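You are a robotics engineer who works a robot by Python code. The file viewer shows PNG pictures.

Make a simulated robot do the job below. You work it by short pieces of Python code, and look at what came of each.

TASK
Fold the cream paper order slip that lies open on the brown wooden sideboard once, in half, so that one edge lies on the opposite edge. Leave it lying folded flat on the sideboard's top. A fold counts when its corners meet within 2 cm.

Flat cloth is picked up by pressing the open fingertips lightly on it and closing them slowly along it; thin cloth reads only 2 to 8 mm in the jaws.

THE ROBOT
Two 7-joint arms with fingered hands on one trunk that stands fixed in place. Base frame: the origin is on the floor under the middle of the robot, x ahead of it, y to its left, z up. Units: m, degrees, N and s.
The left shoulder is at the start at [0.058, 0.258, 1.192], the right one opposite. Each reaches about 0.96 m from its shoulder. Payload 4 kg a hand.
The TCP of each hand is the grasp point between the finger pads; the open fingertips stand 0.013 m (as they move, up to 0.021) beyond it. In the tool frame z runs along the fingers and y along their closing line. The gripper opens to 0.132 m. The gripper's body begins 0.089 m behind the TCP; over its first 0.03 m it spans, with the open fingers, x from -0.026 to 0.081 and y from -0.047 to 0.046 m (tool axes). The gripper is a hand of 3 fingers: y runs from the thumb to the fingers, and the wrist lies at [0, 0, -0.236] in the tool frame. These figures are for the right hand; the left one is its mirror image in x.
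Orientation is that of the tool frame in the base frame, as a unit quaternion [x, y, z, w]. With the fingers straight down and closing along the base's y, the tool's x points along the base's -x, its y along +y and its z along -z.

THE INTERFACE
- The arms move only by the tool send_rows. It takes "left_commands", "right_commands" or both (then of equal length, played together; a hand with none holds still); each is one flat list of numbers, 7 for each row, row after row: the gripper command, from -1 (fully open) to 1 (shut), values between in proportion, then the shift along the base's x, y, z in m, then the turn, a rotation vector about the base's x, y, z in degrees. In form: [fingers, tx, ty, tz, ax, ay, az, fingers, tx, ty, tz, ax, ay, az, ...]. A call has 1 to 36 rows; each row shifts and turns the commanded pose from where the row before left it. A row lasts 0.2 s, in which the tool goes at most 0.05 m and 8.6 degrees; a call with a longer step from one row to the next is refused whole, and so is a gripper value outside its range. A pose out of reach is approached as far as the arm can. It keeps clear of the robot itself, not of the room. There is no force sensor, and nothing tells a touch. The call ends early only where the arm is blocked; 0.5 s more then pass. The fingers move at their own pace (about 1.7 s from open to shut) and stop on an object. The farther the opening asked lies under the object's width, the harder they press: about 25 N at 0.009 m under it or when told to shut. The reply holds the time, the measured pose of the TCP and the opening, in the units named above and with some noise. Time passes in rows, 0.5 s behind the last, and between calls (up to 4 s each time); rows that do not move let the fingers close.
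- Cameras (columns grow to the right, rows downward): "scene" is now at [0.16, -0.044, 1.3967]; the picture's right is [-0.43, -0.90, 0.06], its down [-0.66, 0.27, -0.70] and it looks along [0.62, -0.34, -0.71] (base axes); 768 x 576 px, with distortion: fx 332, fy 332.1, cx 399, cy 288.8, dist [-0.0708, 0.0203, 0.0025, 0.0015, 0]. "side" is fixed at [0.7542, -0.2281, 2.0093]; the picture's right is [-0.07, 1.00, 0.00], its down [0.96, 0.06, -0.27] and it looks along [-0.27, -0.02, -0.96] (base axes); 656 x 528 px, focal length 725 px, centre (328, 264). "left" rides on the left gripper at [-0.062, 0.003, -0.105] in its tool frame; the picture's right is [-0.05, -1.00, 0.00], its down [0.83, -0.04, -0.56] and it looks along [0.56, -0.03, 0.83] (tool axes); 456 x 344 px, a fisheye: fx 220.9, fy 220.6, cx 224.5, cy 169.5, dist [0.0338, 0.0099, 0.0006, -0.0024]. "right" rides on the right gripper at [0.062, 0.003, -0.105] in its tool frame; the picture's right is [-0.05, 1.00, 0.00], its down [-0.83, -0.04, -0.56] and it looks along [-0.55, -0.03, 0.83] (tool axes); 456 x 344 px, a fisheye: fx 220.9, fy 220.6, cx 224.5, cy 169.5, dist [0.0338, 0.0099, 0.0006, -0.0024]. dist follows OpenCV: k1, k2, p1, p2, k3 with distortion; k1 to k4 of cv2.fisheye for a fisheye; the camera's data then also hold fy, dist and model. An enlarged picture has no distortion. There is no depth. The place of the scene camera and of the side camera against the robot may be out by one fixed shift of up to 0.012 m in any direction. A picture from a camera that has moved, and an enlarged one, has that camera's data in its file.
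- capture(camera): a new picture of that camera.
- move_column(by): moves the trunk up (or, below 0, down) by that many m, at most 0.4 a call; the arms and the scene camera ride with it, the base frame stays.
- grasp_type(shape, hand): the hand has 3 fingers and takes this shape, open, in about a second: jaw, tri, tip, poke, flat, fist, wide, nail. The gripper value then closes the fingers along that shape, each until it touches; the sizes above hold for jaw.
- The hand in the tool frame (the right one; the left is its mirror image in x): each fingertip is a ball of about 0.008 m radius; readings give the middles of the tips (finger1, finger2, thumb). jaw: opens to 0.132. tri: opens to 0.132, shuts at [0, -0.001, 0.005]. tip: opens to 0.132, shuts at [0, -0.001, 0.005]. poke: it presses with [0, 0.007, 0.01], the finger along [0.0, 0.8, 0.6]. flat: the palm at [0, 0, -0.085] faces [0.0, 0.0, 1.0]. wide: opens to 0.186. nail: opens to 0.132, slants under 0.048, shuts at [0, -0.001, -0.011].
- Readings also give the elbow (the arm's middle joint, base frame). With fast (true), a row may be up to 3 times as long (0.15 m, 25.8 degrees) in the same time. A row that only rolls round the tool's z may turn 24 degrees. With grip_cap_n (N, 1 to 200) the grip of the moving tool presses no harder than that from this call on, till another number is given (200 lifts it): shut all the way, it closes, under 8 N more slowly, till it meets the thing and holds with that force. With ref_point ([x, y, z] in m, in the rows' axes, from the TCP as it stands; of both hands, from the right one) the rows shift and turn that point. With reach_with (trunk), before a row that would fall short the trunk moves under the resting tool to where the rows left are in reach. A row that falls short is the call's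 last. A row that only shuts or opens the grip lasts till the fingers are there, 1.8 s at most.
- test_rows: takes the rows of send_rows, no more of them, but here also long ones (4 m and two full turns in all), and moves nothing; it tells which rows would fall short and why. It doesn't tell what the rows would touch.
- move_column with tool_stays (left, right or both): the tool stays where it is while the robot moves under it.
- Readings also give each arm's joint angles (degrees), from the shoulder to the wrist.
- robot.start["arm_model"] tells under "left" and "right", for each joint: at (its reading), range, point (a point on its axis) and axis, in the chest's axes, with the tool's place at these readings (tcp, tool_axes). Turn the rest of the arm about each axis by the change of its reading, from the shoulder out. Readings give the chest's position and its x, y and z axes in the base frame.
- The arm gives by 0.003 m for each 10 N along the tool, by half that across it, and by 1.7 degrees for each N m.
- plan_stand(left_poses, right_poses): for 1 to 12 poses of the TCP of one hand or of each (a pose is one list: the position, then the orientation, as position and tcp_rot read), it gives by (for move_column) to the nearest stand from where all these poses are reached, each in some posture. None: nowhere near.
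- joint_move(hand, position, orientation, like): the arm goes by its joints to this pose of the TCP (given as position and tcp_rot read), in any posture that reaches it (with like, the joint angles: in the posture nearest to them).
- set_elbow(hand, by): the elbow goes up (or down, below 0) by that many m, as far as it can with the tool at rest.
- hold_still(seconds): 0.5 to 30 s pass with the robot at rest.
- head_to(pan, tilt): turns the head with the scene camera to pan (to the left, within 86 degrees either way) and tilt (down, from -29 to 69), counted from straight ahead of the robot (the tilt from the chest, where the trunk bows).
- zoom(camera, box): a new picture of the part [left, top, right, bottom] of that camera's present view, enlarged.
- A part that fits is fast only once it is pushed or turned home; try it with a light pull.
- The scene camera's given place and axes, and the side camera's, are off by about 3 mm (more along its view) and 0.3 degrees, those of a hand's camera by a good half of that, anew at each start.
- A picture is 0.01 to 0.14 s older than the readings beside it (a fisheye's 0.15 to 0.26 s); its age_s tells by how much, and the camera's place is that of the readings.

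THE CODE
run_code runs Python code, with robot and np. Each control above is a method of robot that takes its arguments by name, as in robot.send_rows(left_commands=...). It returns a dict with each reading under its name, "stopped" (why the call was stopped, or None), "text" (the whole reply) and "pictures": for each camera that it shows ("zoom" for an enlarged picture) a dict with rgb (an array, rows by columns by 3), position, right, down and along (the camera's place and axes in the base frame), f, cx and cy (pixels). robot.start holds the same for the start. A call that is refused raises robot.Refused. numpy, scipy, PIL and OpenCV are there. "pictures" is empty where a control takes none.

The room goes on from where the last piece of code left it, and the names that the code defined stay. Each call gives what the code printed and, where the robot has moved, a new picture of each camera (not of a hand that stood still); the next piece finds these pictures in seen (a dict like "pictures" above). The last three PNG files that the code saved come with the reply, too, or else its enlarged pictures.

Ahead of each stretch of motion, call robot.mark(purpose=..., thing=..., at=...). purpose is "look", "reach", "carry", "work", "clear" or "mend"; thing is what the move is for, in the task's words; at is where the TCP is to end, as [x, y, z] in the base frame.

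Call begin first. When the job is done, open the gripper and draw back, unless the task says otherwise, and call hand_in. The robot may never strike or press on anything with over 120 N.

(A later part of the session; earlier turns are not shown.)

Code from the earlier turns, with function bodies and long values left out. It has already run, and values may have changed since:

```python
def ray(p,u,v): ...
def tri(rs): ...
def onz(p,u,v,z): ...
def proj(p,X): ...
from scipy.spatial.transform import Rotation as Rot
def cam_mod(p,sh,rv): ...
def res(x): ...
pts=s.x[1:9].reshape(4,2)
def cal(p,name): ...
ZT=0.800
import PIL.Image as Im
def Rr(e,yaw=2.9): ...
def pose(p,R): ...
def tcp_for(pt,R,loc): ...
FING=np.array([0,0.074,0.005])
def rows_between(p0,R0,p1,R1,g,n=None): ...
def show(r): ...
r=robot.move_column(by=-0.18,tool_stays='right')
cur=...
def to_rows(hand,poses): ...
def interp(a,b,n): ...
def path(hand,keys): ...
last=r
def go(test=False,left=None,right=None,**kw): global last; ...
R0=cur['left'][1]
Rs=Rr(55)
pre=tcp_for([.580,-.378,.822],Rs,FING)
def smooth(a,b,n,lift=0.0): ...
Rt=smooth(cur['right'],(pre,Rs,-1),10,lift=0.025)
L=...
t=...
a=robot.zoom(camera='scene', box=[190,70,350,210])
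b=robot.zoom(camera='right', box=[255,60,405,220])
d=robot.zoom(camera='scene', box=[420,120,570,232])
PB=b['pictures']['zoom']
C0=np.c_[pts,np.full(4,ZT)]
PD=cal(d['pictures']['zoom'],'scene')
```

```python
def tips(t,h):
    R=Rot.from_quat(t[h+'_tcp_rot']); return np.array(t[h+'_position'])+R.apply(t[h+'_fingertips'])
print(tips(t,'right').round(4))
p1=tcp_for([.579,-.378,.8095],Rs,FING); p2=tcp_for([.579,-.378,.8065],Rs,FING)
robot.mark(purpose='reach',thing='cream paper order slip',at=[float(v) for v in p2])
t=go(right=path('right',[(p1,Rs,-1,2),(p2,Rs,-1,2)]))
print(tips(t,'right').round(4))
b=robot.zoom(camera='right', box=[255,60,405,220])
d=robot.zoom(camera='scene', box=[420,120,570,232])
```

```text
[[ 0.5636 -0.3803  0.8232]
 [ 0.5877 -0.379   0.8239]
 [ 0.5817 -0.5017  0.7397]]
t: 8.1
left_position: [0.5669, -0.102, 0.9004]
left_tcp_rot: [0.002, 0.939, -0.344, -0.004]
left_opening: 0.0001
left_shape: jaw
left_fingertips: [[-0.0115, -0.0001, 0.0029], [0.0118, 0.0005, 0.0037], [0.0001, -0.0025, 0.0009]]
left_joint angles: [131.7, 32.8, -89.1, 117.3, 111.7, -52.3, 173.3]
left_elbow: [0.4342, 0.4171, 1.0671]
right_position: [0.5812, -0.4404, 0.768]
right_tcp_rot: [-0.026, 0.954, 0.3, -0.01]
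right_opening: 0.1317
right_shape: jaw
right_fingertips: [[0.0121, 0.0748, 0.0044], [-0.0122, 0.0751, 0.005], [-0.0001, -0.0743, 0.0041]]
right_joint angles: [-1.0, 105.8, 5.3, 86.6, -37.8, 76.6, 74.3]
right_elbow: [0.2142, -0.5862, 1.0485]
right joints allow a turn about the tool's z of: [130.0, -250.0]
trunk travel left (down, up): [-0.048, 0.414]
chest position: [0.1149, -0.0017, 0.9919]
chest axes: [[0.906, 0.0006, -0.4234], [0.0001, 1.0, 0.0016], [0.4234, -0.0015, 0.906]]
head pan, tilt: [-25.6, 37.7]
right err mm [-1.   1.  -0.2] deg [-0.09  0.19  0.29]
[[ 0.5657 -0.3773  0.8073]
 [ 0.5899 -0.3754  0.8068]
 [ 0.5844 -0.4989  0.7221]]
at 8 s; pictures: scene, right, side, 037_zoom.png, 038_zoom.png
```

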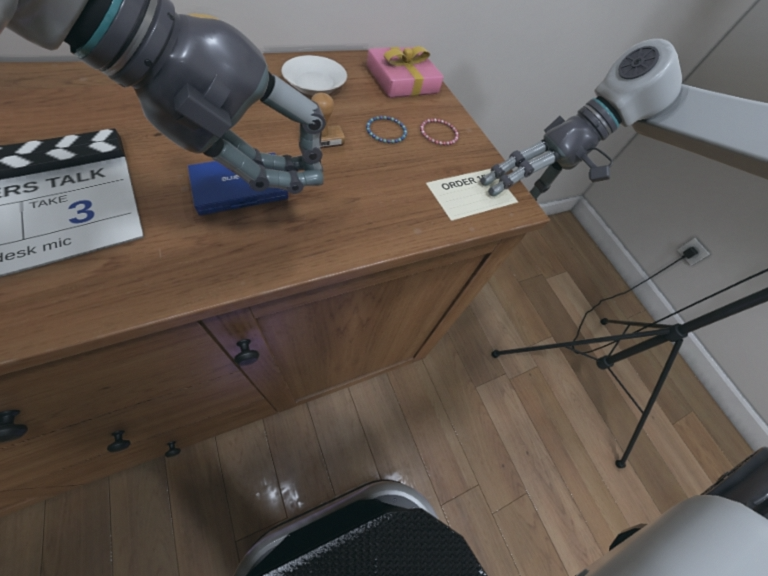

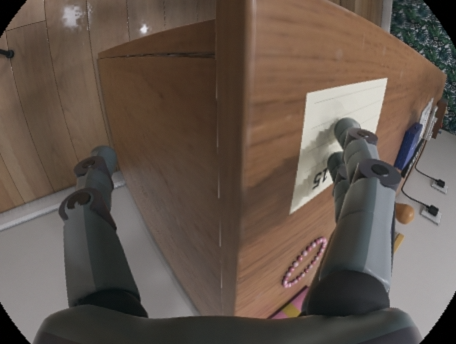

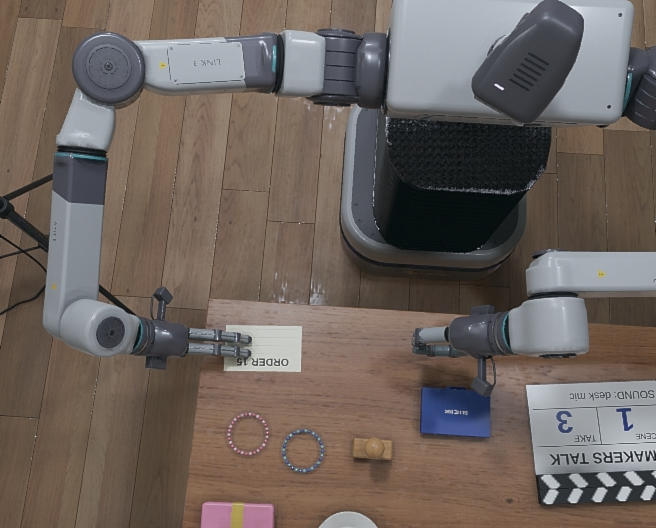

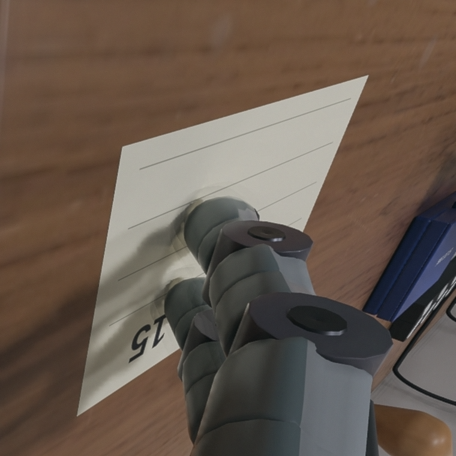

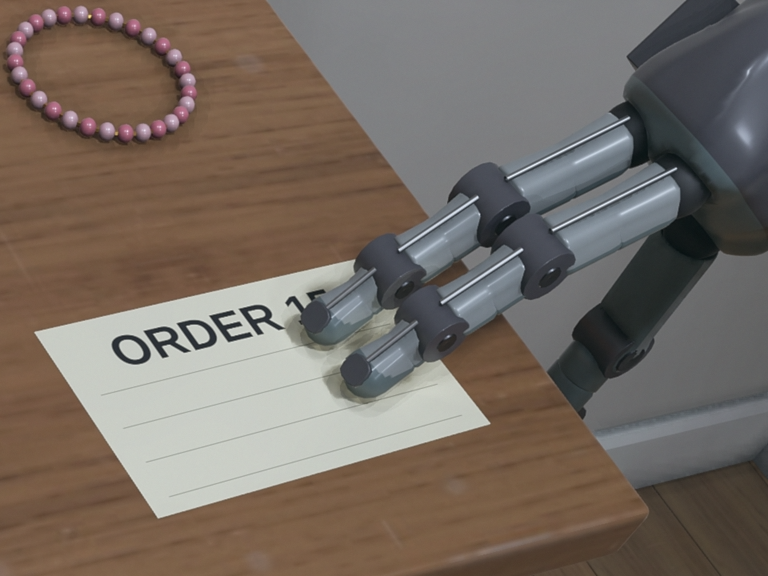

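```python
p3=p2+np.array([-0.002,-0.062,0])
robot.mark(purpose='work',thing='cream paper order slip',at=[float(v) for v in p3])
t=go(right=smooth(cur['right'],(p3,Rs,-1),8))
print(tips(t,'right').round(4))
b=robot.zoom(camera='right', box=[255,60,405,220])
d=robot.zoom(camera='scene', box=[440,120,590,232])
e=robot.zoom(camera='side', box=[160,285,300,397])
```

```text
t: 10.1
left_position: [0.5671, -0.1018, 0.8999]
left_tcp_rot: [0.002, 0.939, -0.345, -0.004]
left_opening: 0.0001
left_shape: jaw
left_fingertips: [[-0.0115, -0.0001, 0.0029], [0.0118, 0.0005, 0.0037], [0.0001, -0.0025, 0.0009]]
left_joint angles: [131.6, 32.7, -89.1, 117.2, 111.7, -52.3, 173.3]
left_elbow: [0.4342, 0.4171, 1.0671]
right_position: [0.5812, -0.5033, 0.7683]
right_tcp_rot: [-0.026, 0.952, 0.304, -0.008]
right_opening: 0.1316
right_shape: jaw
right_fingertips: [[0.0121, 0.0748, 0.0044], [-0.0122, 0.0751, 0.005], [-0.0001, -0.0743, 0.0041]]
right_joint angles: [-3.5, 105.7, 5.0, 76.6, -35.6, 82.5, 66.2]
right_elbow: [0.2195, -0.5844, 1.0424]
right joints allow a turn about the tool's z of: [140.0, -240.0]
trunk travel left (down, up): [-0.048, 0.414]
chest position: [0.1147, -0.0014, 0.9918]
chest axes: [[0.906, 0.0006, -0.4232], [0.0, 1.0, 0.0013], [0.4232, -0.0011, 0.906]]
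head pan, tilt: [-25.6, 37.7]
right err mm [1.  0.1 0.1] deg [ 0.42 -0.01  0.22]
[[ 0.5656 -0.4405  0.8081]
 [ 0.5899 -0.4386  0.8078]
 [ 0.5845 -0.5614  0.7219]]
at 10 s; pictures: scene, right, side, 041_zoom.png, 042_zoom.png, 043_zoom.png
```

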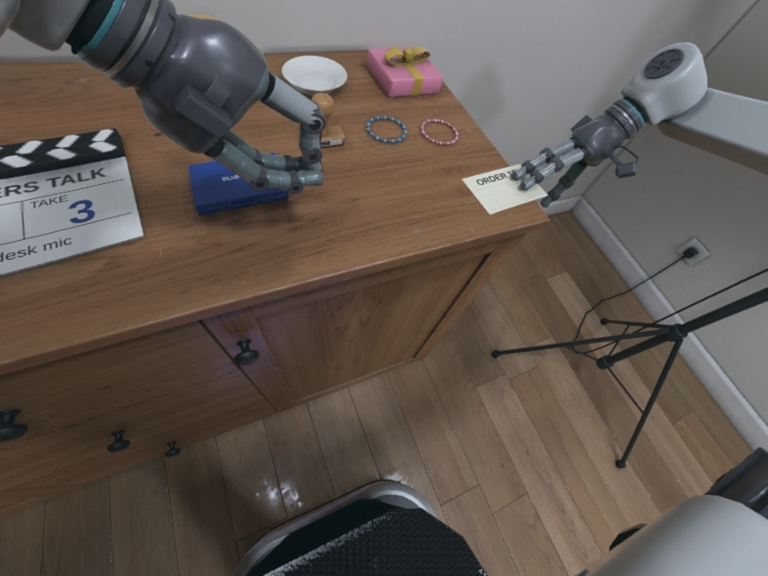

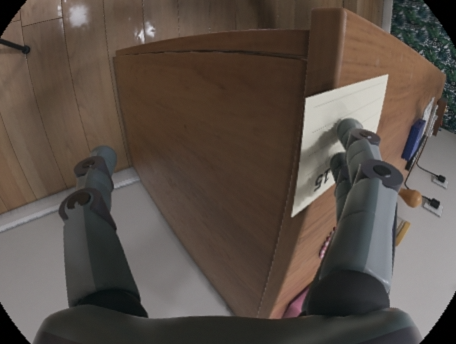

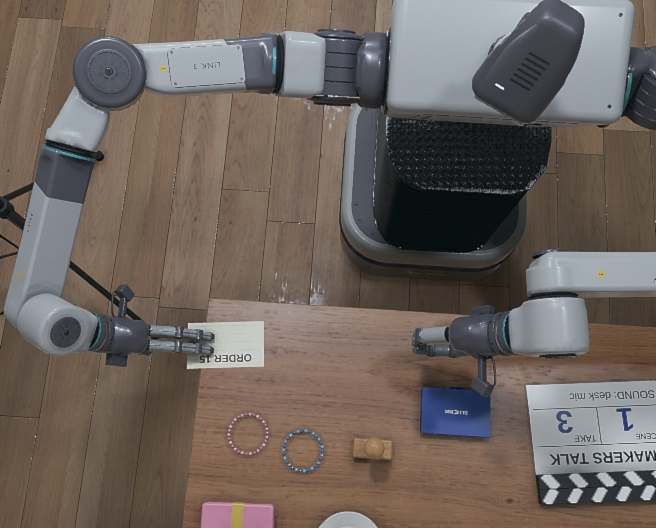

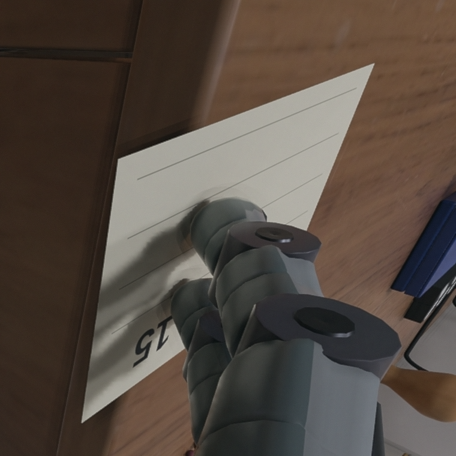

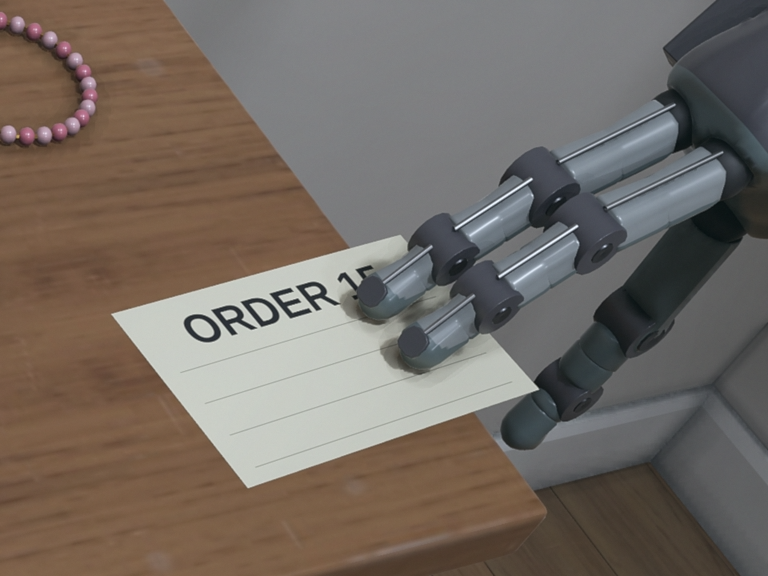

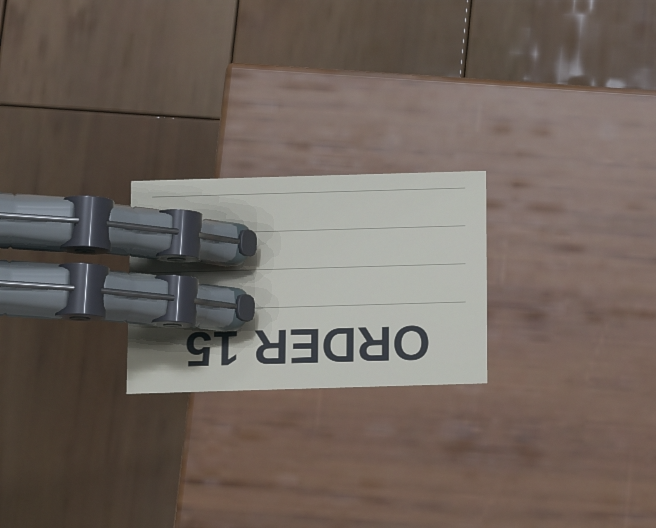

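```python
PE=cal(e['pictures']['zoom'],'side');PD=cal(d['pictures']['zoom'],'scene');PB=b['pictures']['zoom']
C1=np.array([onz(PE,*u,ZT) for u in [(131,181),(486,171),(487,383),(126.5,394)]]);print(C1.round(4))
print([onz(PD,*u,ZT).round(4) for u in [(539,391.5),(247.5,488),(110.5,314),(402,235)]])
print([onz(PB,*u,ZT).round(4) for u in [(118,158),(374,64),(81,423)]])
ax=(C1[1]+C1[2]-C1[0]-C1[3])/2;print('yaw',np.degrees(np.arctan2(-ax[0],ax[1])),np.linalg.norm(ax))
# left hand joints from scene zoom a (near faces)
PA=cal(a['pictures']['zoom'],'scene')
pl=np.array([0.5681,-0.1005,0.9015]);Rl=Rot.from_quat([0.003,0.939,-0.343,-0.005])
def onplane(P,u,v,p0,R,x):
    o,dd=ray(P,u,v);o=R.inv().apply(o-p0);dd=R.inv().apply(dd);return (o+dd*(x-o[0])/dd[0]).round(4)
for n,u,x in [('fbase',(165,325),.012),('fkn',(347,472),.021),('fdj',(489,492),.020),('ftip',(565,460),.012),('tbase',(385,75),0),('tkn',(580,217),.010),('tdj',(591,344),.009),('ttip',(600,395),0)]: print(n,onplane(PA,*u,pl,Rl,x))
```

```text
[[ 0.5443 -0.4793  0.8   ]
 [ 0.5322 -0.352   0.8   ]
 [ 0.6081 -0.3448  0.8   ]
 [ 0.6204 -0.4719  0.8   ]]
[array([ 0.5442, -0.4807,  0.8   ]), array([ 0.5327, -0.3537,  0.8   ]), array([ 0.609 , -0.3461,  0.8   ]), array([ 0.6211, -0.4746,  0.8   ])]
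[array([ 0.5435, -0.482 ,  0.8   ]), array([ 0.5322, -0.356 ,  0.8   ]), array([ 0.6186, -0.4747,  0.8   ])]
yaw 5.499847359751051 0.12773460316264584
fbase [ 0.012   0.0329 -0.0868]
fkn [ 0.021   0.0358 -0.0414]
fdj [ 0.02    0.0204 -0.0103]
ftip [0.012  0.0044 0.0042]
tbase [ 0.     -0.0338 -0.0842]
tkn [ 0.01   -0.0436 -0.042 ]
tdj [ 0.009  -0.0231 -0.0149]
ttip [ 0.     -0.0112  0.0058]
at 10 s; pictures: none, as the robot has not moved
```

```python
from scipy.optimize import minimize
import time
Lf=0.117;N=24;ds=Lf/N
def shape(th,y0,z0):
    return y0+np.r_[0,np.cumsum(np.cos(th))*ds], z0+np.r_[0,np.cumsum(np.sin(th))*ds]
def solve(y0,z0,e,th0):
    # free end stuck at (0,0); clamp at (y0,z0), heading -e ; energy per EI
    tc=-np.radians(e)
    def E(th):
        d=np.diff(th); g=np.zeros(N); g[1:]+=d; g[:-1]-=d; g[0]+=2*(th[0]-tc)
        return 0.5*(d@d)+(th[0]-tc)**2, g
    Lm=np.tril(np.ones((N,N)))
    cons=[dict(type='eq',fun=lambda th:np.array([y0/ds+np.cos(th).sum(),z0/ds+np.sin(th).sum()]),jac=lambda th:np.array([-np.sin(th),np.cos(th)])),
          dict(type='ineq',fun=lambda th:(z0/ds+np.cumsum(np.sin(th)))[:-1],jac=lambda th:(Lm*np.cos(th))[:-1])]
    s_=minimize(E,th0,jac=True,constraints=cons,method='SLSQP',options=dict(maxiter=300,ftol=1e-12))
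    return s_.x,s_.fun
def forces(y0,z0,e,th0):
    th,E0=solve(y0,z0,e,th0);h=2e-4
    Fy=(solve(y0+h,z0,e,th)[1]-solve(y0-h,z0,e,th)[1])/(2*h)/ds
    Fz=(solve(y0,z0+h,e,th)[1]-solve(y0,z0-h,e,th)[1])/(2*h)/ds
    return th,Fy,-Fz
hs=[.112,.10,.085,.07,.055,.04,.03,.022,.016]
for ef in (0,20,38):
    print('ef',ef)
    for yf in (0.0,0.012,0.025,0.04):
        th=-np.linspace(np.radians(70),np.radians(120),N);out=[]
        for h in hs:
            e_=max(ef,np.interp(h,[.05,.07,.085,.1,.112],[0,14,28,47,68]))
            y0=yf*np.interp(h,[.06,.112],[1,0])
            th,Fy,V=forces(y0,h,e_,th); out.append('%5.2f/%4.0f'%(Fy/V,V))
        print(yf,' '.join(out))
```

```text
ef 0
0.0 -0.02/ 804 -0.01/ 804  0.00/ 831  0.00/ 905 -0.03/1014  0.04/1563  0.11/2036  0.19/2415  0.25/2677
0.012 -0.02/ 804 -0.02/ 769 -0.01/ 761 -0.01/ 799 -0.02/ 977  0.02/1678  0.09/2320  0.16/2845  0.23/3222
0.025 -0.02/ 804 -0.03/ 727  0.00/ 673  0.04/ 663  0.05/ 874  0.00/1770  0.05/2651  0.13/3427  0.20/4004
0.04 -0.02/ 804 -0.03/ 673  0.08/ 554  0.35/ 479  0.43/ 613  0.02/1708  0.02/3001  0.09/4276  0.16/5245
ef 20
0.0 -0.02/ 804 -0.01/ 804  0.00/ 831 -0.07/ 977 -0.12/1332 -0.01/2041  0.09/2556  0.17/2947  0.24/3214
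0.012 -0.02/ 804 -0.02/ 769 -0.01/ 761 -0.10/ 867 -0.15/1342 -0.05/2239  0.05/2946  0.14/3500  0.22/3885
0.025 -0.02/ 804 -0.03/ 727  0.00/ 673 -0.08/ 731 -0.17/1272 -0.09/2439  0.00/3421  0.10/4269  0.19/4863
0.04 -0.02/ 804 -0.03/ 673  0.08/ 554  0.10/ 552 -0.12/1021 -0.15/2517 -0.06/4001  0.04/5399  0.14/6484
ef 38
0.0 -0.02/ 804 -0.01/ 804 -0.10/ 978 -0.22/1171 -0.16/1710 -0.02/2482  0.08/3019  0.18/3424  0.25/3679
0.012 -0.02/ 804 -0.02/ 769 -0.13/ 908 -0.30/1048 -0.21/1771 -0.07/2772  0.04/3517  0.15/4094  0.23/4470
0.025 -0.02/ 804 -0.03/ 727 -0.15/ 822 -0.34/ 946 -0.27/1754 -0.12/3080 -0.00/4161  0.10/5032  0.20/5632
0.04 -0.02/ 804 -0.03/ 673 -0.15/ 709 -0.33/ 762 -0.33/1549 -0.21/3298 -0.08/4998  0.04/6491  0.14/7562
at 10 s; pictures: none, as the robot has not moved
```

```python
YAW=5.4
u_ax=np.array([-np.sin(np.radians(YAW)),np.cos(np.radians(YAW)),0]); w_ax=np.array([u_ax[1],-u_ax[0],0])
edge=np.array([0.5822,-0.4778,0.8005])
PIN=np.array([0,-0.0005,0.005])
Rp=Rr(12,YAW); pinch=edge+0.012*u_ax+[0,0,0.0015]
pp=tcp_for(pinch,Rp,PIN)
def gval(gap): return 1-2*gap/0.132
full=smooth(cur['right'],(pp,Rp,-1),9,lift=0.012)
full=[(p,R,g) for (p,R,_),g in zip(full,[-1,-1,-1,-0.78,-0.56,-0.33,-0.1,0.12,0.35])]+[(pp,Rp,gval(0.03))]
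def tipmodel(g):
    gap=(1-g)*.066; y=gap/2+.008; z=.005+.008*(1-((y-.041)/.033)**2); return np.array([0,y,z]),np.array([0,-y,z])
for p,R,g in full:
    f_,t_=tipmodel(g); print((p+R.apply(f_)).round(3),(p+R.apply(t_)).round(3))
tt=go(test=True,right=full)
```

```text
[ 0.577 -0.44   0.815] [ 0.583 -0.556  0.724]
[ 0.577 -0.44   0.827] [ 0.583 -0.549  0.727]
[ 0.577 -0.44   0.84 ] [ 0.583 -0.54   0.73 ]
[ 0.578 -0.443  0.844] [ 0.583 -0.522  0.737]
[ 0.578 -0.446  0.846] [ 0.582 -0.506  0.743]
[ 0.579 -0.448  0.845] [ 0.582 -0.491  0.75 ]
[ 0.579 -0.449  0.841] [ 0.581 -0.479  0.758]
[ 0.579 -0.451  0.836] [ 0.581 -0.47   0.765]
[ 0.58  -0.453  0.83 ] [ 0.581 -0.465  0.772]
[ 0.58  -0.456  0.824] [ 0.581 -0.465  0.779]
every row is in reach
right fingertips at the last pose, as now bent (base frame): [[0.568, -0.45, 0.875], [0.592, -0.448, 0.875], [0.583, -0.481, 0.729]]
at 10 s; pictures: scene, side
```

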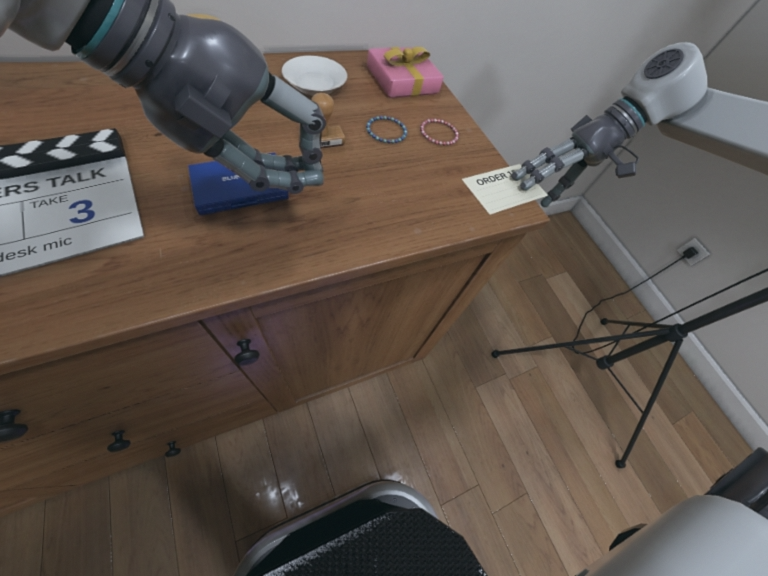

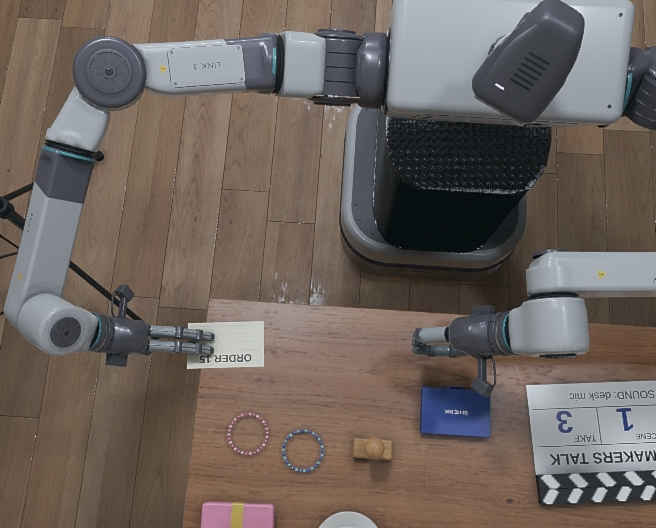

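```python
robot.mark(purpose='reach',thing='cream paper order slip',at=[float(v) for v in pp])
t=go(right=full[:3])
t=robot.grasp_type(shape='tip',hand='right'); print(t['right_fingertips'],t['right_opening'],t['stopped'])
ft=np.array(t['right_fingertips'])
if np.abs(ft[:,0]).max()<0.02 and ft[:,2].max()<0.012 and not t['stopped']:
    t=go(right=full[3:]); print(tips(t,'right').round(4))
d=robot.zoom(camera='scene', box=[450,120,600,232])
b=robot.zoom(camera='right', box=[140,60,320,240])
```

```text
t: 11.9
left_position: [0.5672, -0.102, 0.9001]
left_tcp_rot: [0.002, 0.939, -0.344, -0.004]
left_opening: 0.0001
left_shape: jaw
left_fingertips: [[-0.0115, -0.0001, 0.0029], [0.0118, 0.0005, 0.0037], [0.0001, -0.0025, 0.0009]]
left_joint angles: [131.7, 32.8, -89.0, 117.3, 111.7, -52.3, 173.3]
left_elbow: [0.4372, 0.4161, 1.065]
right_position: [0.5808, -0.4917, 0.7869]
right_tcp_rot: [-0.029, 0.915, 0.402, -0.015]
right_opening: 0.1318
right_shape: jaw
right_fingertips: [[0.0117, 0.0742, 0.0053], [-0.0116, 0.0741, 0.0068], [-0.0001, -0.0743, 0.0041]]
right_joint angles: [-11.1, 105.9, 8.8, 72.7, -23.9, 88.4, 61.3]
right_elbow: [0.23, -0.5863, 1.0376]
right joints allow a turn about the tool's z of: [140.0, -240.0]
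trunk travel left (down, up): [-0.048, 0.414]
chest position: [0.1153, -0.002, 0.9917]
chest axes: [[0.9058, 0.0008, -0.4238], [0.0, 1.0, 0.0019], [0.4238, -0.0017, 0.9058]]
head pan, tilt: [-25.6, 37.7]
right err mm [ 0.2  2.  -1.4] deg [-0.3   0.02  0.11]
[[0.0117, 0.0742, 0.0053], [-0.0116, 0.0741, 0.0068], [-0.0001, -0.0743, 0.0041]] 0.1318 None
t: 15.3
left_position: [0.5673, -0.102, 0.8999]
left_tcp_rot: [0.002, 0.939, -0.344, -0.004]
left_opening: 0.0001
left_shape: jaw
left_fingertips: [[-0.0115, -0.0001, 0.0029], [0.0118, 0.0005, 0.0037], [0.0001, -0.0025, 0.0009]]
left_joint angles: [131.7, 32.8, -89.0, 117.4, 111.7, -52.3, 173.3]
left_elbow: [0.4372, 0.4161, 1.065]
right_position: [0.5821, -0.4698, 0.8019]
right_tcp_rot: [-0.037, 0.778, 0.627, -0.03]
right_opening: 0.0302
right_shape: tip
right_fingertips: [[0.0116, 0.0215, 0.004], [-0.0121, 0.0219, 0.005], [0.0, -0.0231, 0.0035]]
right_joint angles: [-36.4, 110.6, 16.2, 65.4, 7.4, 103.7, 48.1]
right_elbow: [0.2745, -0.5745, 1.0121]
right joints allow a turn about the tool's z of: [150.0, -230.0]
trunk travel left (down, up): [-0.048, 0.414]
chest position: [0.1155, -0.002, 0.9917]
chest axes: [[0.9057, 0.0008, -0.424], [0.0, 1.0, 0.0019], [0.424, -0.0017, 0.9057]]
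head pan, tilt: [-25.6, 37.7]
right err mm [ 0.6  0.8 -1.6] deg [-0.27 -0.01  0.06]
[[ 0.5698 -0.4625  0.8221]
 [ 0.5932 -0.4592  0.8222]
 [ 0.5822 -0.4713  0.7786]]
at 15 s; pictures: scene, right, side, 050_zoom.png, 051_zoom.png
```

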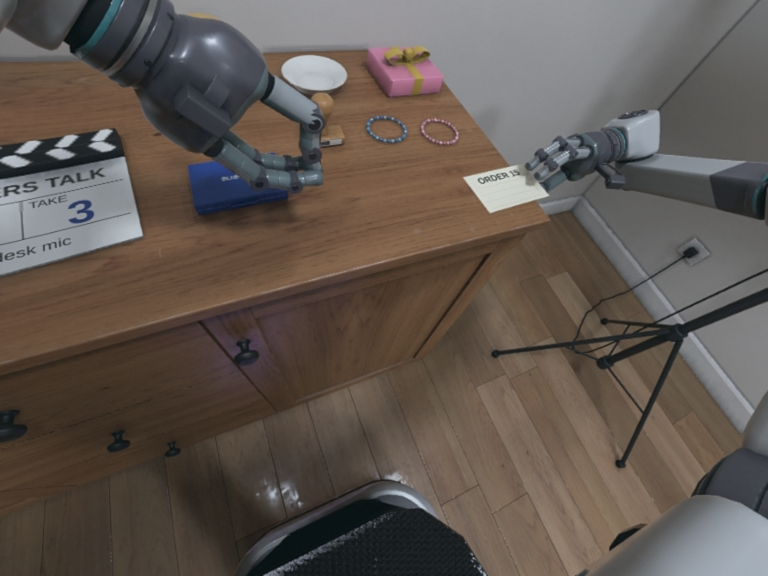

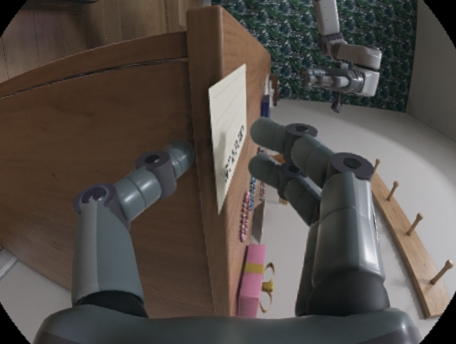

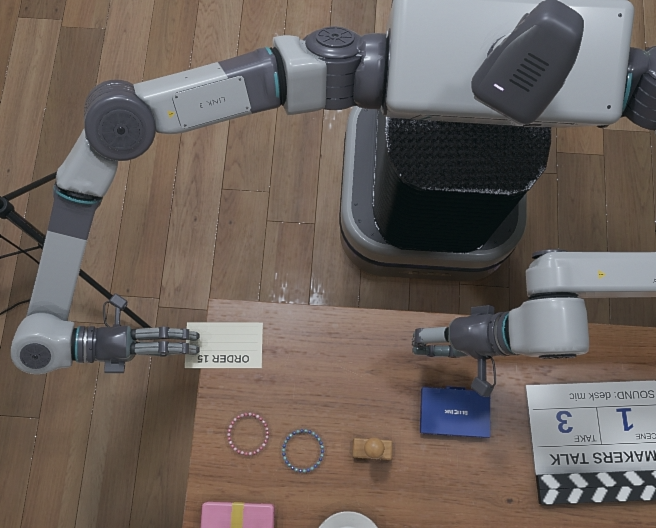

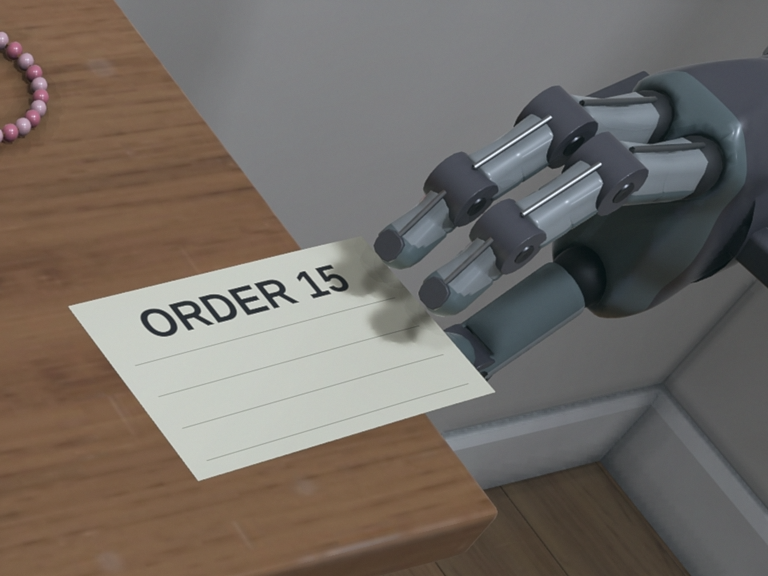

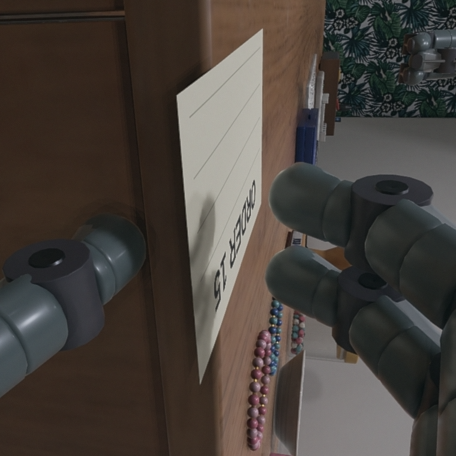

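```python
cur['right'][0]=cur['right'][0]+np.array([0,0,-0.001])
G=gval(0.001)
robot.mark(purpose='reach',thing='cream paper order slip',at=[float(v) for v in pp])
t=go(right=[(pp,Rp,G)]*3,grip_cap_n=3); print(tips(t,'right').round(4))
d=robot.zoom(camera='scene', box=[450,120,600,232])
b=robot.zoom(camera='right', box=[140,60,320,240])
```

```text
t: 16.4
left_position: [0.5673, -0.102, 0.8999]
left_tcp_rot: [0.002, 0.939, -0.344, -0.004]
left_opening: 0.0001
left_shape: jaw
left_fingertips: [[-0.0115, -0.0001, 0.0029], [0.0118, 0.0005, 0.0037], [0.0001, -0.0025, 0.0009]]
left_joint angles: [131.7, 32.8, -89.0, 117.4, 111.7, -52.3, 173.3]
left_elbow: [0.4372, 0.4161, 1.065]
right_position: [0.5827, -0.4704, 0.8041]
right_tcp_rot: [-0.037, 0.778, 0.627, -0.03]
right_opening: 0.0044
right_shape: tip
right_fingertips: [[0.0122, 0.0091, 0.0052], [-0.0119, 0.0133, 0.0046], [-0.0006, -0.01, 0.0039]]
right_joint angles: [-36.3, 110.7, 16.2, 65.3, 7.5, 103.8, 48.2]
right_elbow: [0.2737, -0.5744, 1.0102]
right joints allow a turn about the tool's z of: [150.0, -230.0]
trunk travel left (down, up): [-0.048, 0.414]
chest position: [0.1155, -0.002, 0.9917]
chest axes: [[0.9057, 0.0008, -0.424], [0.0, 1.0, 0.0019], [0.424, -0.0017, 0.9057]]
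head pan, tilt: [-25.6, 37.7]
right err mm [1.2 0.2 0.6] deg [-0.27 -0.01  0.06]
[[ 0.5699 -0.4646  0.8119]
 [ 0.5939 -0.462   0.8161]
 [ 0.5831 -0.4687  0.7935]]
at 17 s; pictures: scene, right, side, 054_zoom.png, 055_zoom.png
```

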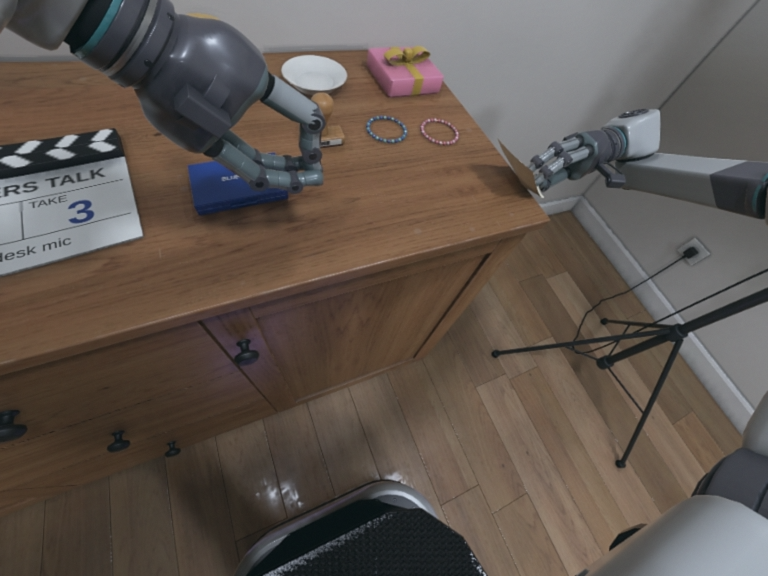

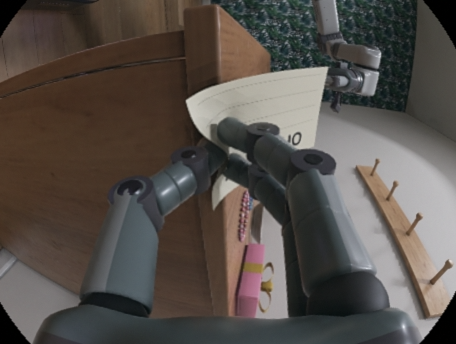

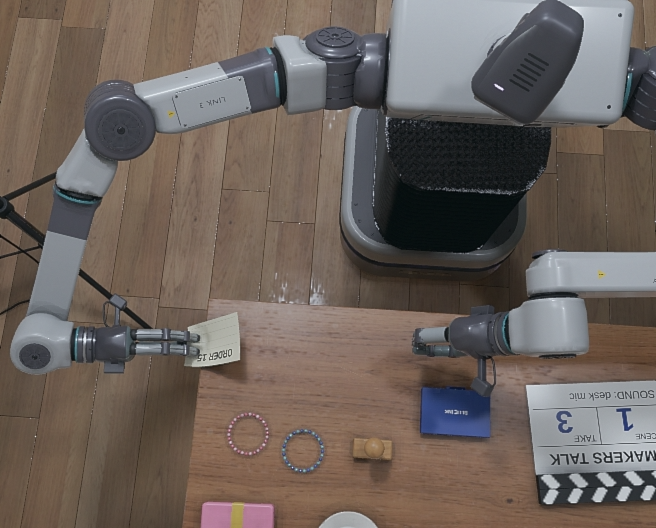

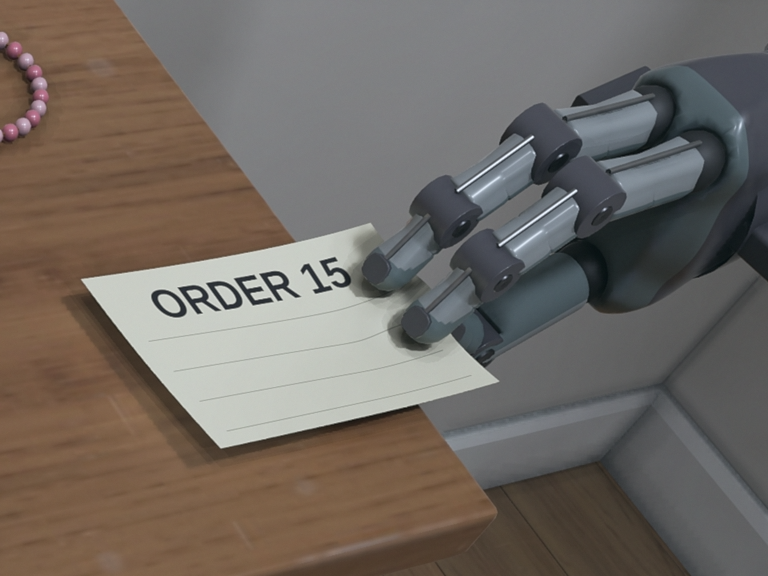

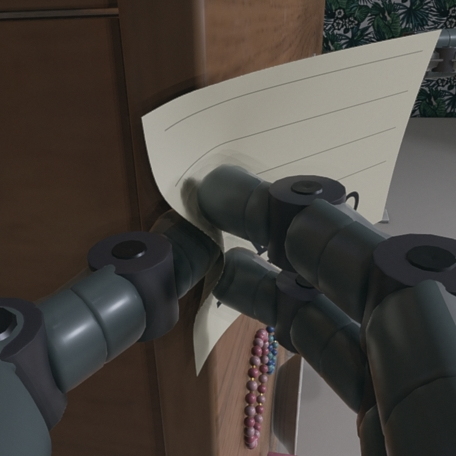

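```python
cp=robot.capture(camera='right'); print(cp['text'])
d=robot.zoom(camera='scene', box=[470,120,590,210])
b=robot.zoom(camera='right', box=[160,50,340,230])
e=robot.zoom(camera='side', box=[160,295,270,383])
l=robot.zoom(camera='left', box=[270,35,360,125])
Im.fromarray(np.hstack([np.array(Im.fromarray(x['pictures']['zoom']['rgb']).resize((int(x['pictures']['zoom']['rgb'].shape[1]*528/x['pictures']['zoom']['rgb'].shape[0]),528))) for x in (d,b)])).save('a.png')
Im.fromarray(np.hstack([np.array(Im.fromarray(x['pictures']['zoom']['rgb']).resize((int(x['pictures']['zoom']['rgb'].shape[1]*528/x['pictures']['zoom']['rgb'].shape[0]),528))) for x in (e,l)])).save('b.png')
```

```text
taken
at 18 s; pictures: a.png, b.png
```

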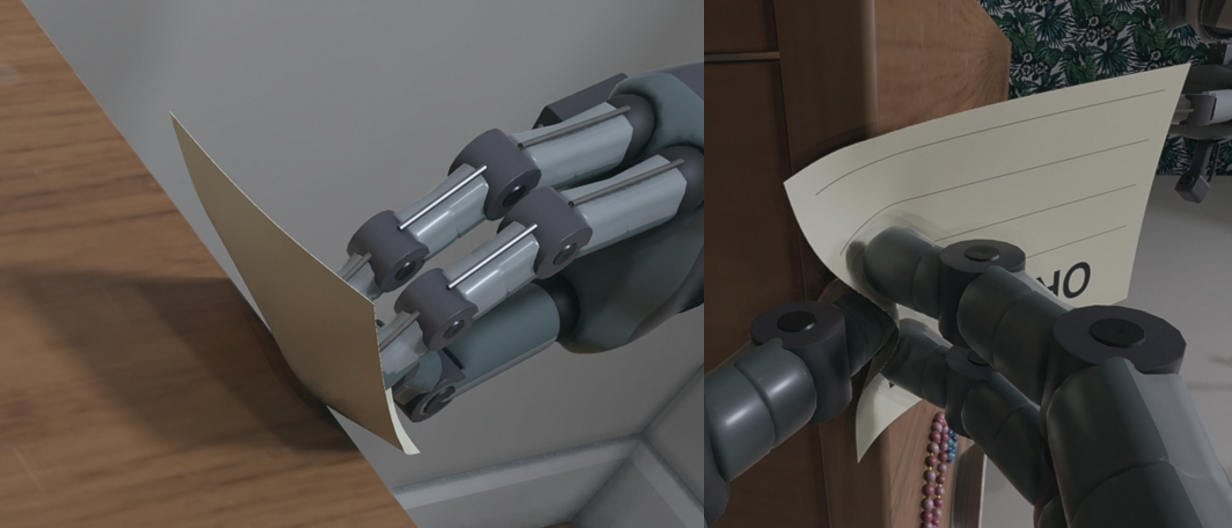

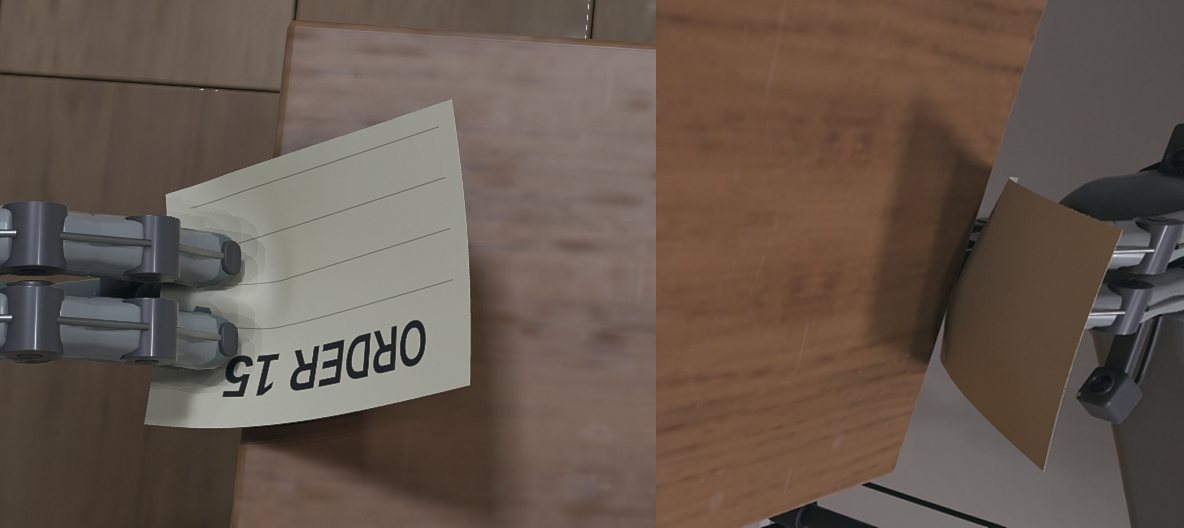

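```python
tt=robot.test_rows(right_commands=[G,0,0,0,0,0,0]); print(tt['text']); print(tt.keys())
PD=cal(d['pictures']['zoom'],'scene');PE=cal(e['pictures']['zoom'],'side');PB=b['pictures']['zoom'];PL=l['pictures']['zoom']
k1=576/528;k2=456/528
print('NL',tri([ray(PE,452,99),ray(PB,(1190-704)*k2,64*k2),ray(PL,(1045-656)*k2,471*k2)]),tri([ray(PE,452,99),ray(PB,(1190-704)*k2,64*k2),ray(PL,(1121-656)*k2,230*k2)]))
print('NL',tri([ray(PE,452,99),ray(PB,(1190-704)*k2,64*k2),ray(PD,374*k1,304*k1)]))
print('FL',tri([ray(PE,470,385),ray(PB,(1128-704)*k2,300*k2),ray(PD,171*k1,112*k1)]))
print('NR',tri([ray(PE,166,194),ray(PB,(784-704)*k2,183*k2),ray(PD,419*k1,453*k1)]))
print('FR',tri([ray(PE,145,424),ray(PB,(860-704)*k2,463*k2)]))
```

```text
every row is in reach
right fingertips at the last pose, as now bent (base frame): [[0.569, -0.463, 0.807], [0.593, -0.46, 0.808], [0.581, -0.465, 0.798]]
dict_keys(['stopped', 'text', 'every row is in reach', 'right fingertips at the last pose, as now bent (base frame)', 'pictures'])
NL (array([ 0.5330506 , -0.38991803,  0.87384264]), [0.0001, 0.0012, 0.0011]) (array([ 0.55780671, -0.39086544,  0.87227935]), [0.0247, 0.0242, 0.0487])
NL (array([ 0.53356699, -0.39056521,  0.87450093]), [0.0008, 0.0018, 0.002])
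FL (array([ 0.60864646, -0.37845139,  0.87258414]), [0.0006, 0.0014, 0.0018])
NR (array([ 0.5491518 , -0.48173579,  0.78879627]), [0.0007, 0.0009, 0.0011])
FR (array([ 0.61509471, -0.47707582,  0.79699596]), [0.0007, 0.0007])
at 18 s; pictures: scene, side
```

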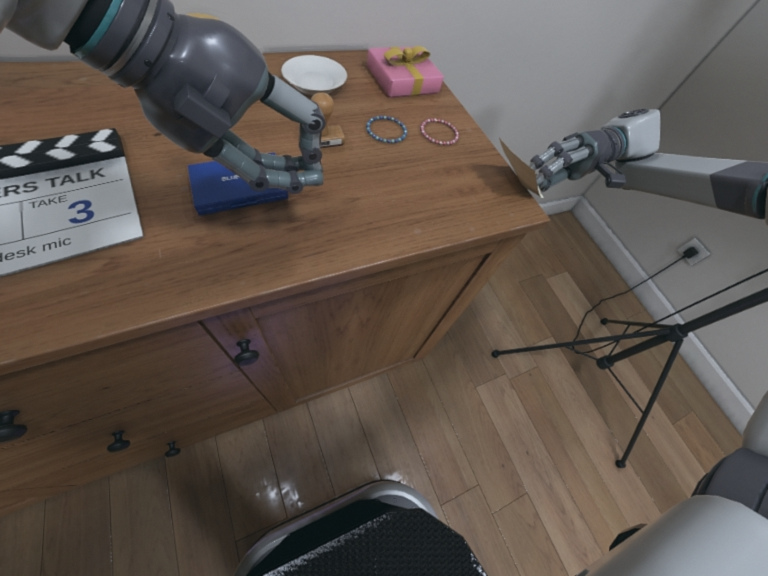

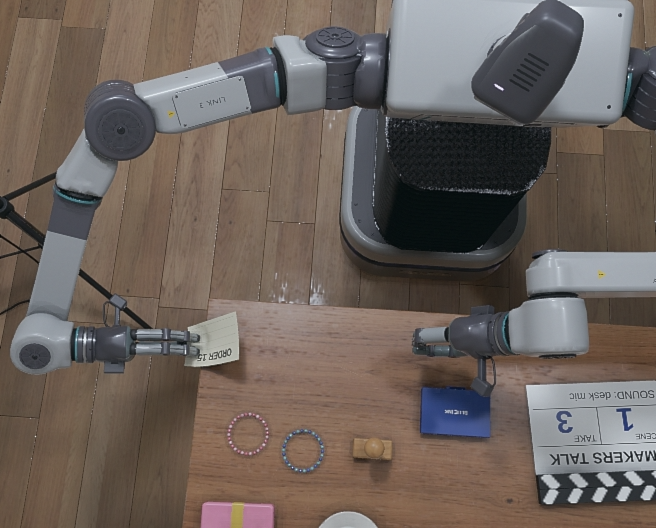

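```python
Rt0=Rot.from_quat(t['right_tcp_rot']);pt0=np.array(t['right_position'])
QL=np.array([0,0,0.004]);Q0=pt0+Rt0.apply(QL)
NL=np.array([0.5333,-0.3902,0.8741]);FL=np.array([0.6086,-0.3785,0.8726]);F=(NL+FL)/2
w=(FL-NL)/np.linalg.norm(FL-NL);dd=F-Q0;print(Q0,np.linalg.norm(dd),dd@w);dd=dd-(dd@w)*w;LP=np.linalg.norm(dd);dd/=LP
Rpap=Rot.from_matrix(np.c_[w,dd,np.cross(w,dd)]);Rrel=Rpap.inv()*Rt0
print(Rpap.as_euler('ZXY',degrees=True))
PSI=4.0
def Rh(hd,psi=None): return Rot.from_euler('ZX',[PSI if psi is None else psi,-hd],degrees=True)*Rrel
def at_Q(Q,hd): R=Rh(hd); return (np.array(Q)-R.apply(QL),R,G)
END=np.array([0.575,-0.403,ZT]);uy=Rot.from_euler('z',PSI,degrees=True).apply([0,1,0])
Qh=END-0.014*uy+[0,0,0.113]
n=19;sw=[]
rv=(Rh(84)*cur['right'][1].inv()).as_rotvec();Qc=cur['right'][0]+cur['right'][1].apply(QL)
prof=np.r_[0.45,0.85,np.ones(n-4),0.8,0.45];prof=np.cumsum(prof)/prof.sum()
for u in prof:
    R=Rot.from_rotvec(rv*u)*cur['right'][1]
    Q=Qc+(Qh-Qc)*np.array([u,u,np.sin(min(1,u*1.1)*np.pi/2)])
    sw.append((Q-R.apply(QL),R,G))
    print(Q.round(3),(Q+(R*Rrel.inv()).apply([0,LP,0])).round(3),(Q+R.apply([0,0,-.24])).round(3))
tt=go(test=True,right=sw)
curl=[at_Q(END+y*uy+[0,0,h],hd) for y,h,hd in [(-.007,.106,82),(0,.103,74),(.002,.098,66),(.003,.092,58),(.003,.086,50),(.003,.079,42),(.003,.07,34),(.004,.06,26),(.006,.05,19),(.009,.038,13),(.013,.025,10),(.017,.012,10)]]
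tt=go(test=True,right=sw+curl)
```

```text
[ 0.58232794 -0.46650909  0.80325008] 0.10859820983244177 -8.496466526071361e-06
[ 7.87868733 40.20290119  1.47653541]
[ 0.581 -0.465  0.808] [ 0.569 -0.38   0.873] [ 0.603 -0.696  0.87 ]
[ 0.581 -0.463  0.817] [ 0.568 -0.371  0.873] [ 0.601 -0.686  0.904]
[ 0.58  -0.46   0.827] [ 0.568 -0.362  0.872] [ 0.599 -0.671  0.941]
[ 0.58  -0.457  0.838] [ 0.567 -0.354  0.87 ] [ 0.597 -0.652  0.977]
[ 0.58  -0.455  0.848] [ 0.566 -0.348  0.867] [ 0.594 -0.631  1.01 ]
[ 0.58  -0.452  0.858] [ 0.566 -0.344  0.863] [ 0.591 -0.607  1.04 ]
[ 0.579 -0.449  0.867] [ 0.566 -0.341  0.859] [ 0.588 -0.581  1.067]
[ 0.579 -0.446  0.875] [ 0.566 -0.34   0.854] [ 0.584 -0.552  1.091]
[ 0.579 -0.443  0.883] [ 0.566 -0.341  0.849] [ 0.58  -0.522  1.11 ]
[ 0.578 -0.44   0.89 ] [ 0.567 -0.343  0.843] [ 0.577 -0.491  1.125]
[ 0.578 -0.438  0.896] [ 0.567 -0.347  0.838] [ 0.573 -0.459  1.135]
[ 0.578 -0.435  0.902] [ 0.568 -0.352  0.832] [ 0.569 -0.427  1.141]
[ 0.578 -0.432  0.906] [ 0.569 -0.358  0.827] [ 0.566 -0.394  1.143]
[ 0.577 -0.429  0.909] [ 0.57  -0.365  0.822] [ 0.562 -0.363  1.139]
[ 0.577 -0.426  0.912] [ 0.571 -0.374  0.817] [ 0.559 -0.332  1.132]
[ 0.577 -0.423  0.913] [ 0.572 -0.383  0.812] [ 0.555 -0.303  1.119]
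[ 0.576 -0.421  0.913] [ 0.574 -0.393  0.808] [ 0.552 -0.276  1.103]
[ 0.576 -0.418  0.913] [ 0.575 -0.401  0.806] [ 0.55  -0.256  1.088]
[ 0.576 -0.417  0.913] [ 0.575 -0.406  0.805] [ 0.549 -0.245  1.078]
every row is in reach
right fingertips at the last pose, as now bent (base frame): [[0.565, -0.416, 0.907], [0.588, -0.413, 0.907], [0.577, -0.421, 0.915]]
every row is in reach
right fingertips at the last pose, as now bent (base frame): [[0.562, -0.38, 0.811], [0.586, -0.378, 0.813], [0.575, -0.389, 0.808]]
at 18 s; pictures: scene, side
```

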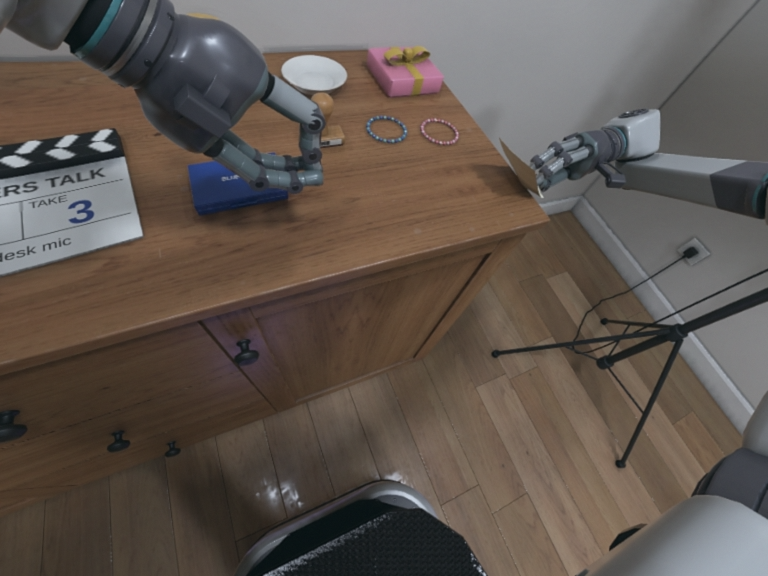

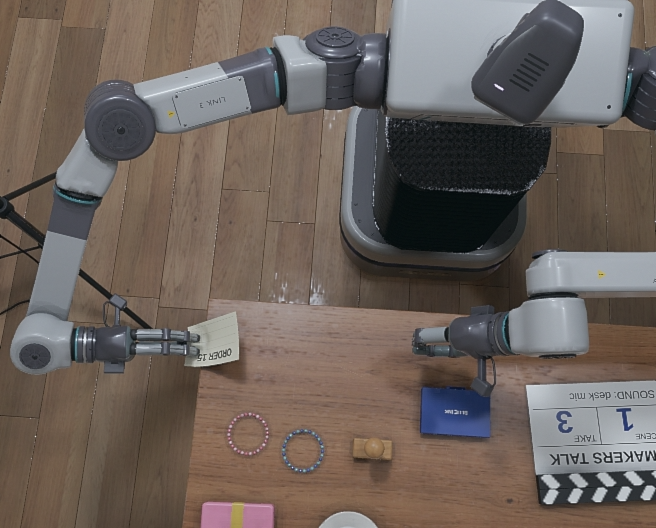

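```python
robot.mark(purpose='carry',thing='cream paper order slip',at=[float(v) for v in sw[-1][0]])
t=go(right=sw); print(tips(t,'right').round(4))
def views(boxes,name='v'):
    zs={c:robot.zoom(camera=c,box=[int(v) for v in bx])['pictures']['zoom'] for c,bx in boxes.items()}
    return {c:cal(p,c) for c,p in zs.items()}
V=views({'scene':[420,70,580,230],'right':[130,20,370,260],'left':[240,20,380,160]})
```

```text
t: 22.4
left_position: [0.5674, -0.1017, 0.8999]
left_tcp_rot: [0.002, 0.939, -0.345, -0.004]
left_opening: 0.0001
left_shape: jaw
left_fingertips: [[-0.0115, -0.0001, 0.0029], [0.0118, 0.0005, 0.0037], [0.0001, -0.0025, 0.0009]]
left_joint angles: [131.9, 32.7, -88.9, 117.3, 111.7, -52.4, 173.5]
left_elbow: [0.4369, 0.4151, 1.0607]
right_position: [0.5761, -0.4136, 0.9151]
right_tcp_rot: [-0.047, 0.918, -0.392, 0.04]
right_opening: 0.0
right_shape: tip
right_fingertips: [[0.0116, 0.0049, 0.0072], [-0.0126, 0.0067, 0.0071], [0.0001, -0.0044, 0.0043]]
right_joint angles: [3.3, 140.5, 26.7, 110.2, -87.7, 95.3, 123.9]
right_elbow: [0.2717, -0.4618, 1.2194]
right joints allow a turn about the tool's z of: [40.0, -290.0]
trunk travel left (down, up): [-0.048, 0.414]
chest position: [0.1168, -0.0002, 0.9904]
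chest axes: [[0.9047, 0.0004, -0.426], [0.0, 1.0, 0.0007], [0.426, -0.0006, 0.9047]]
head pan, tilt: [-25.6, 37.7]
right err mm [ 0.6  0.5 -0.7] deg [ 0.12  0.08 -0.05]
[[ 0.5651 -0.4167  0.9062]
 [ 0.589  -0.4126  0.9058]
 [ 0.5767 -0.4197  0.9153]]
at 22 s; pictures: scene, right, side, 068_zoom.png, 069_zoom.png, 070_zoom.png
```

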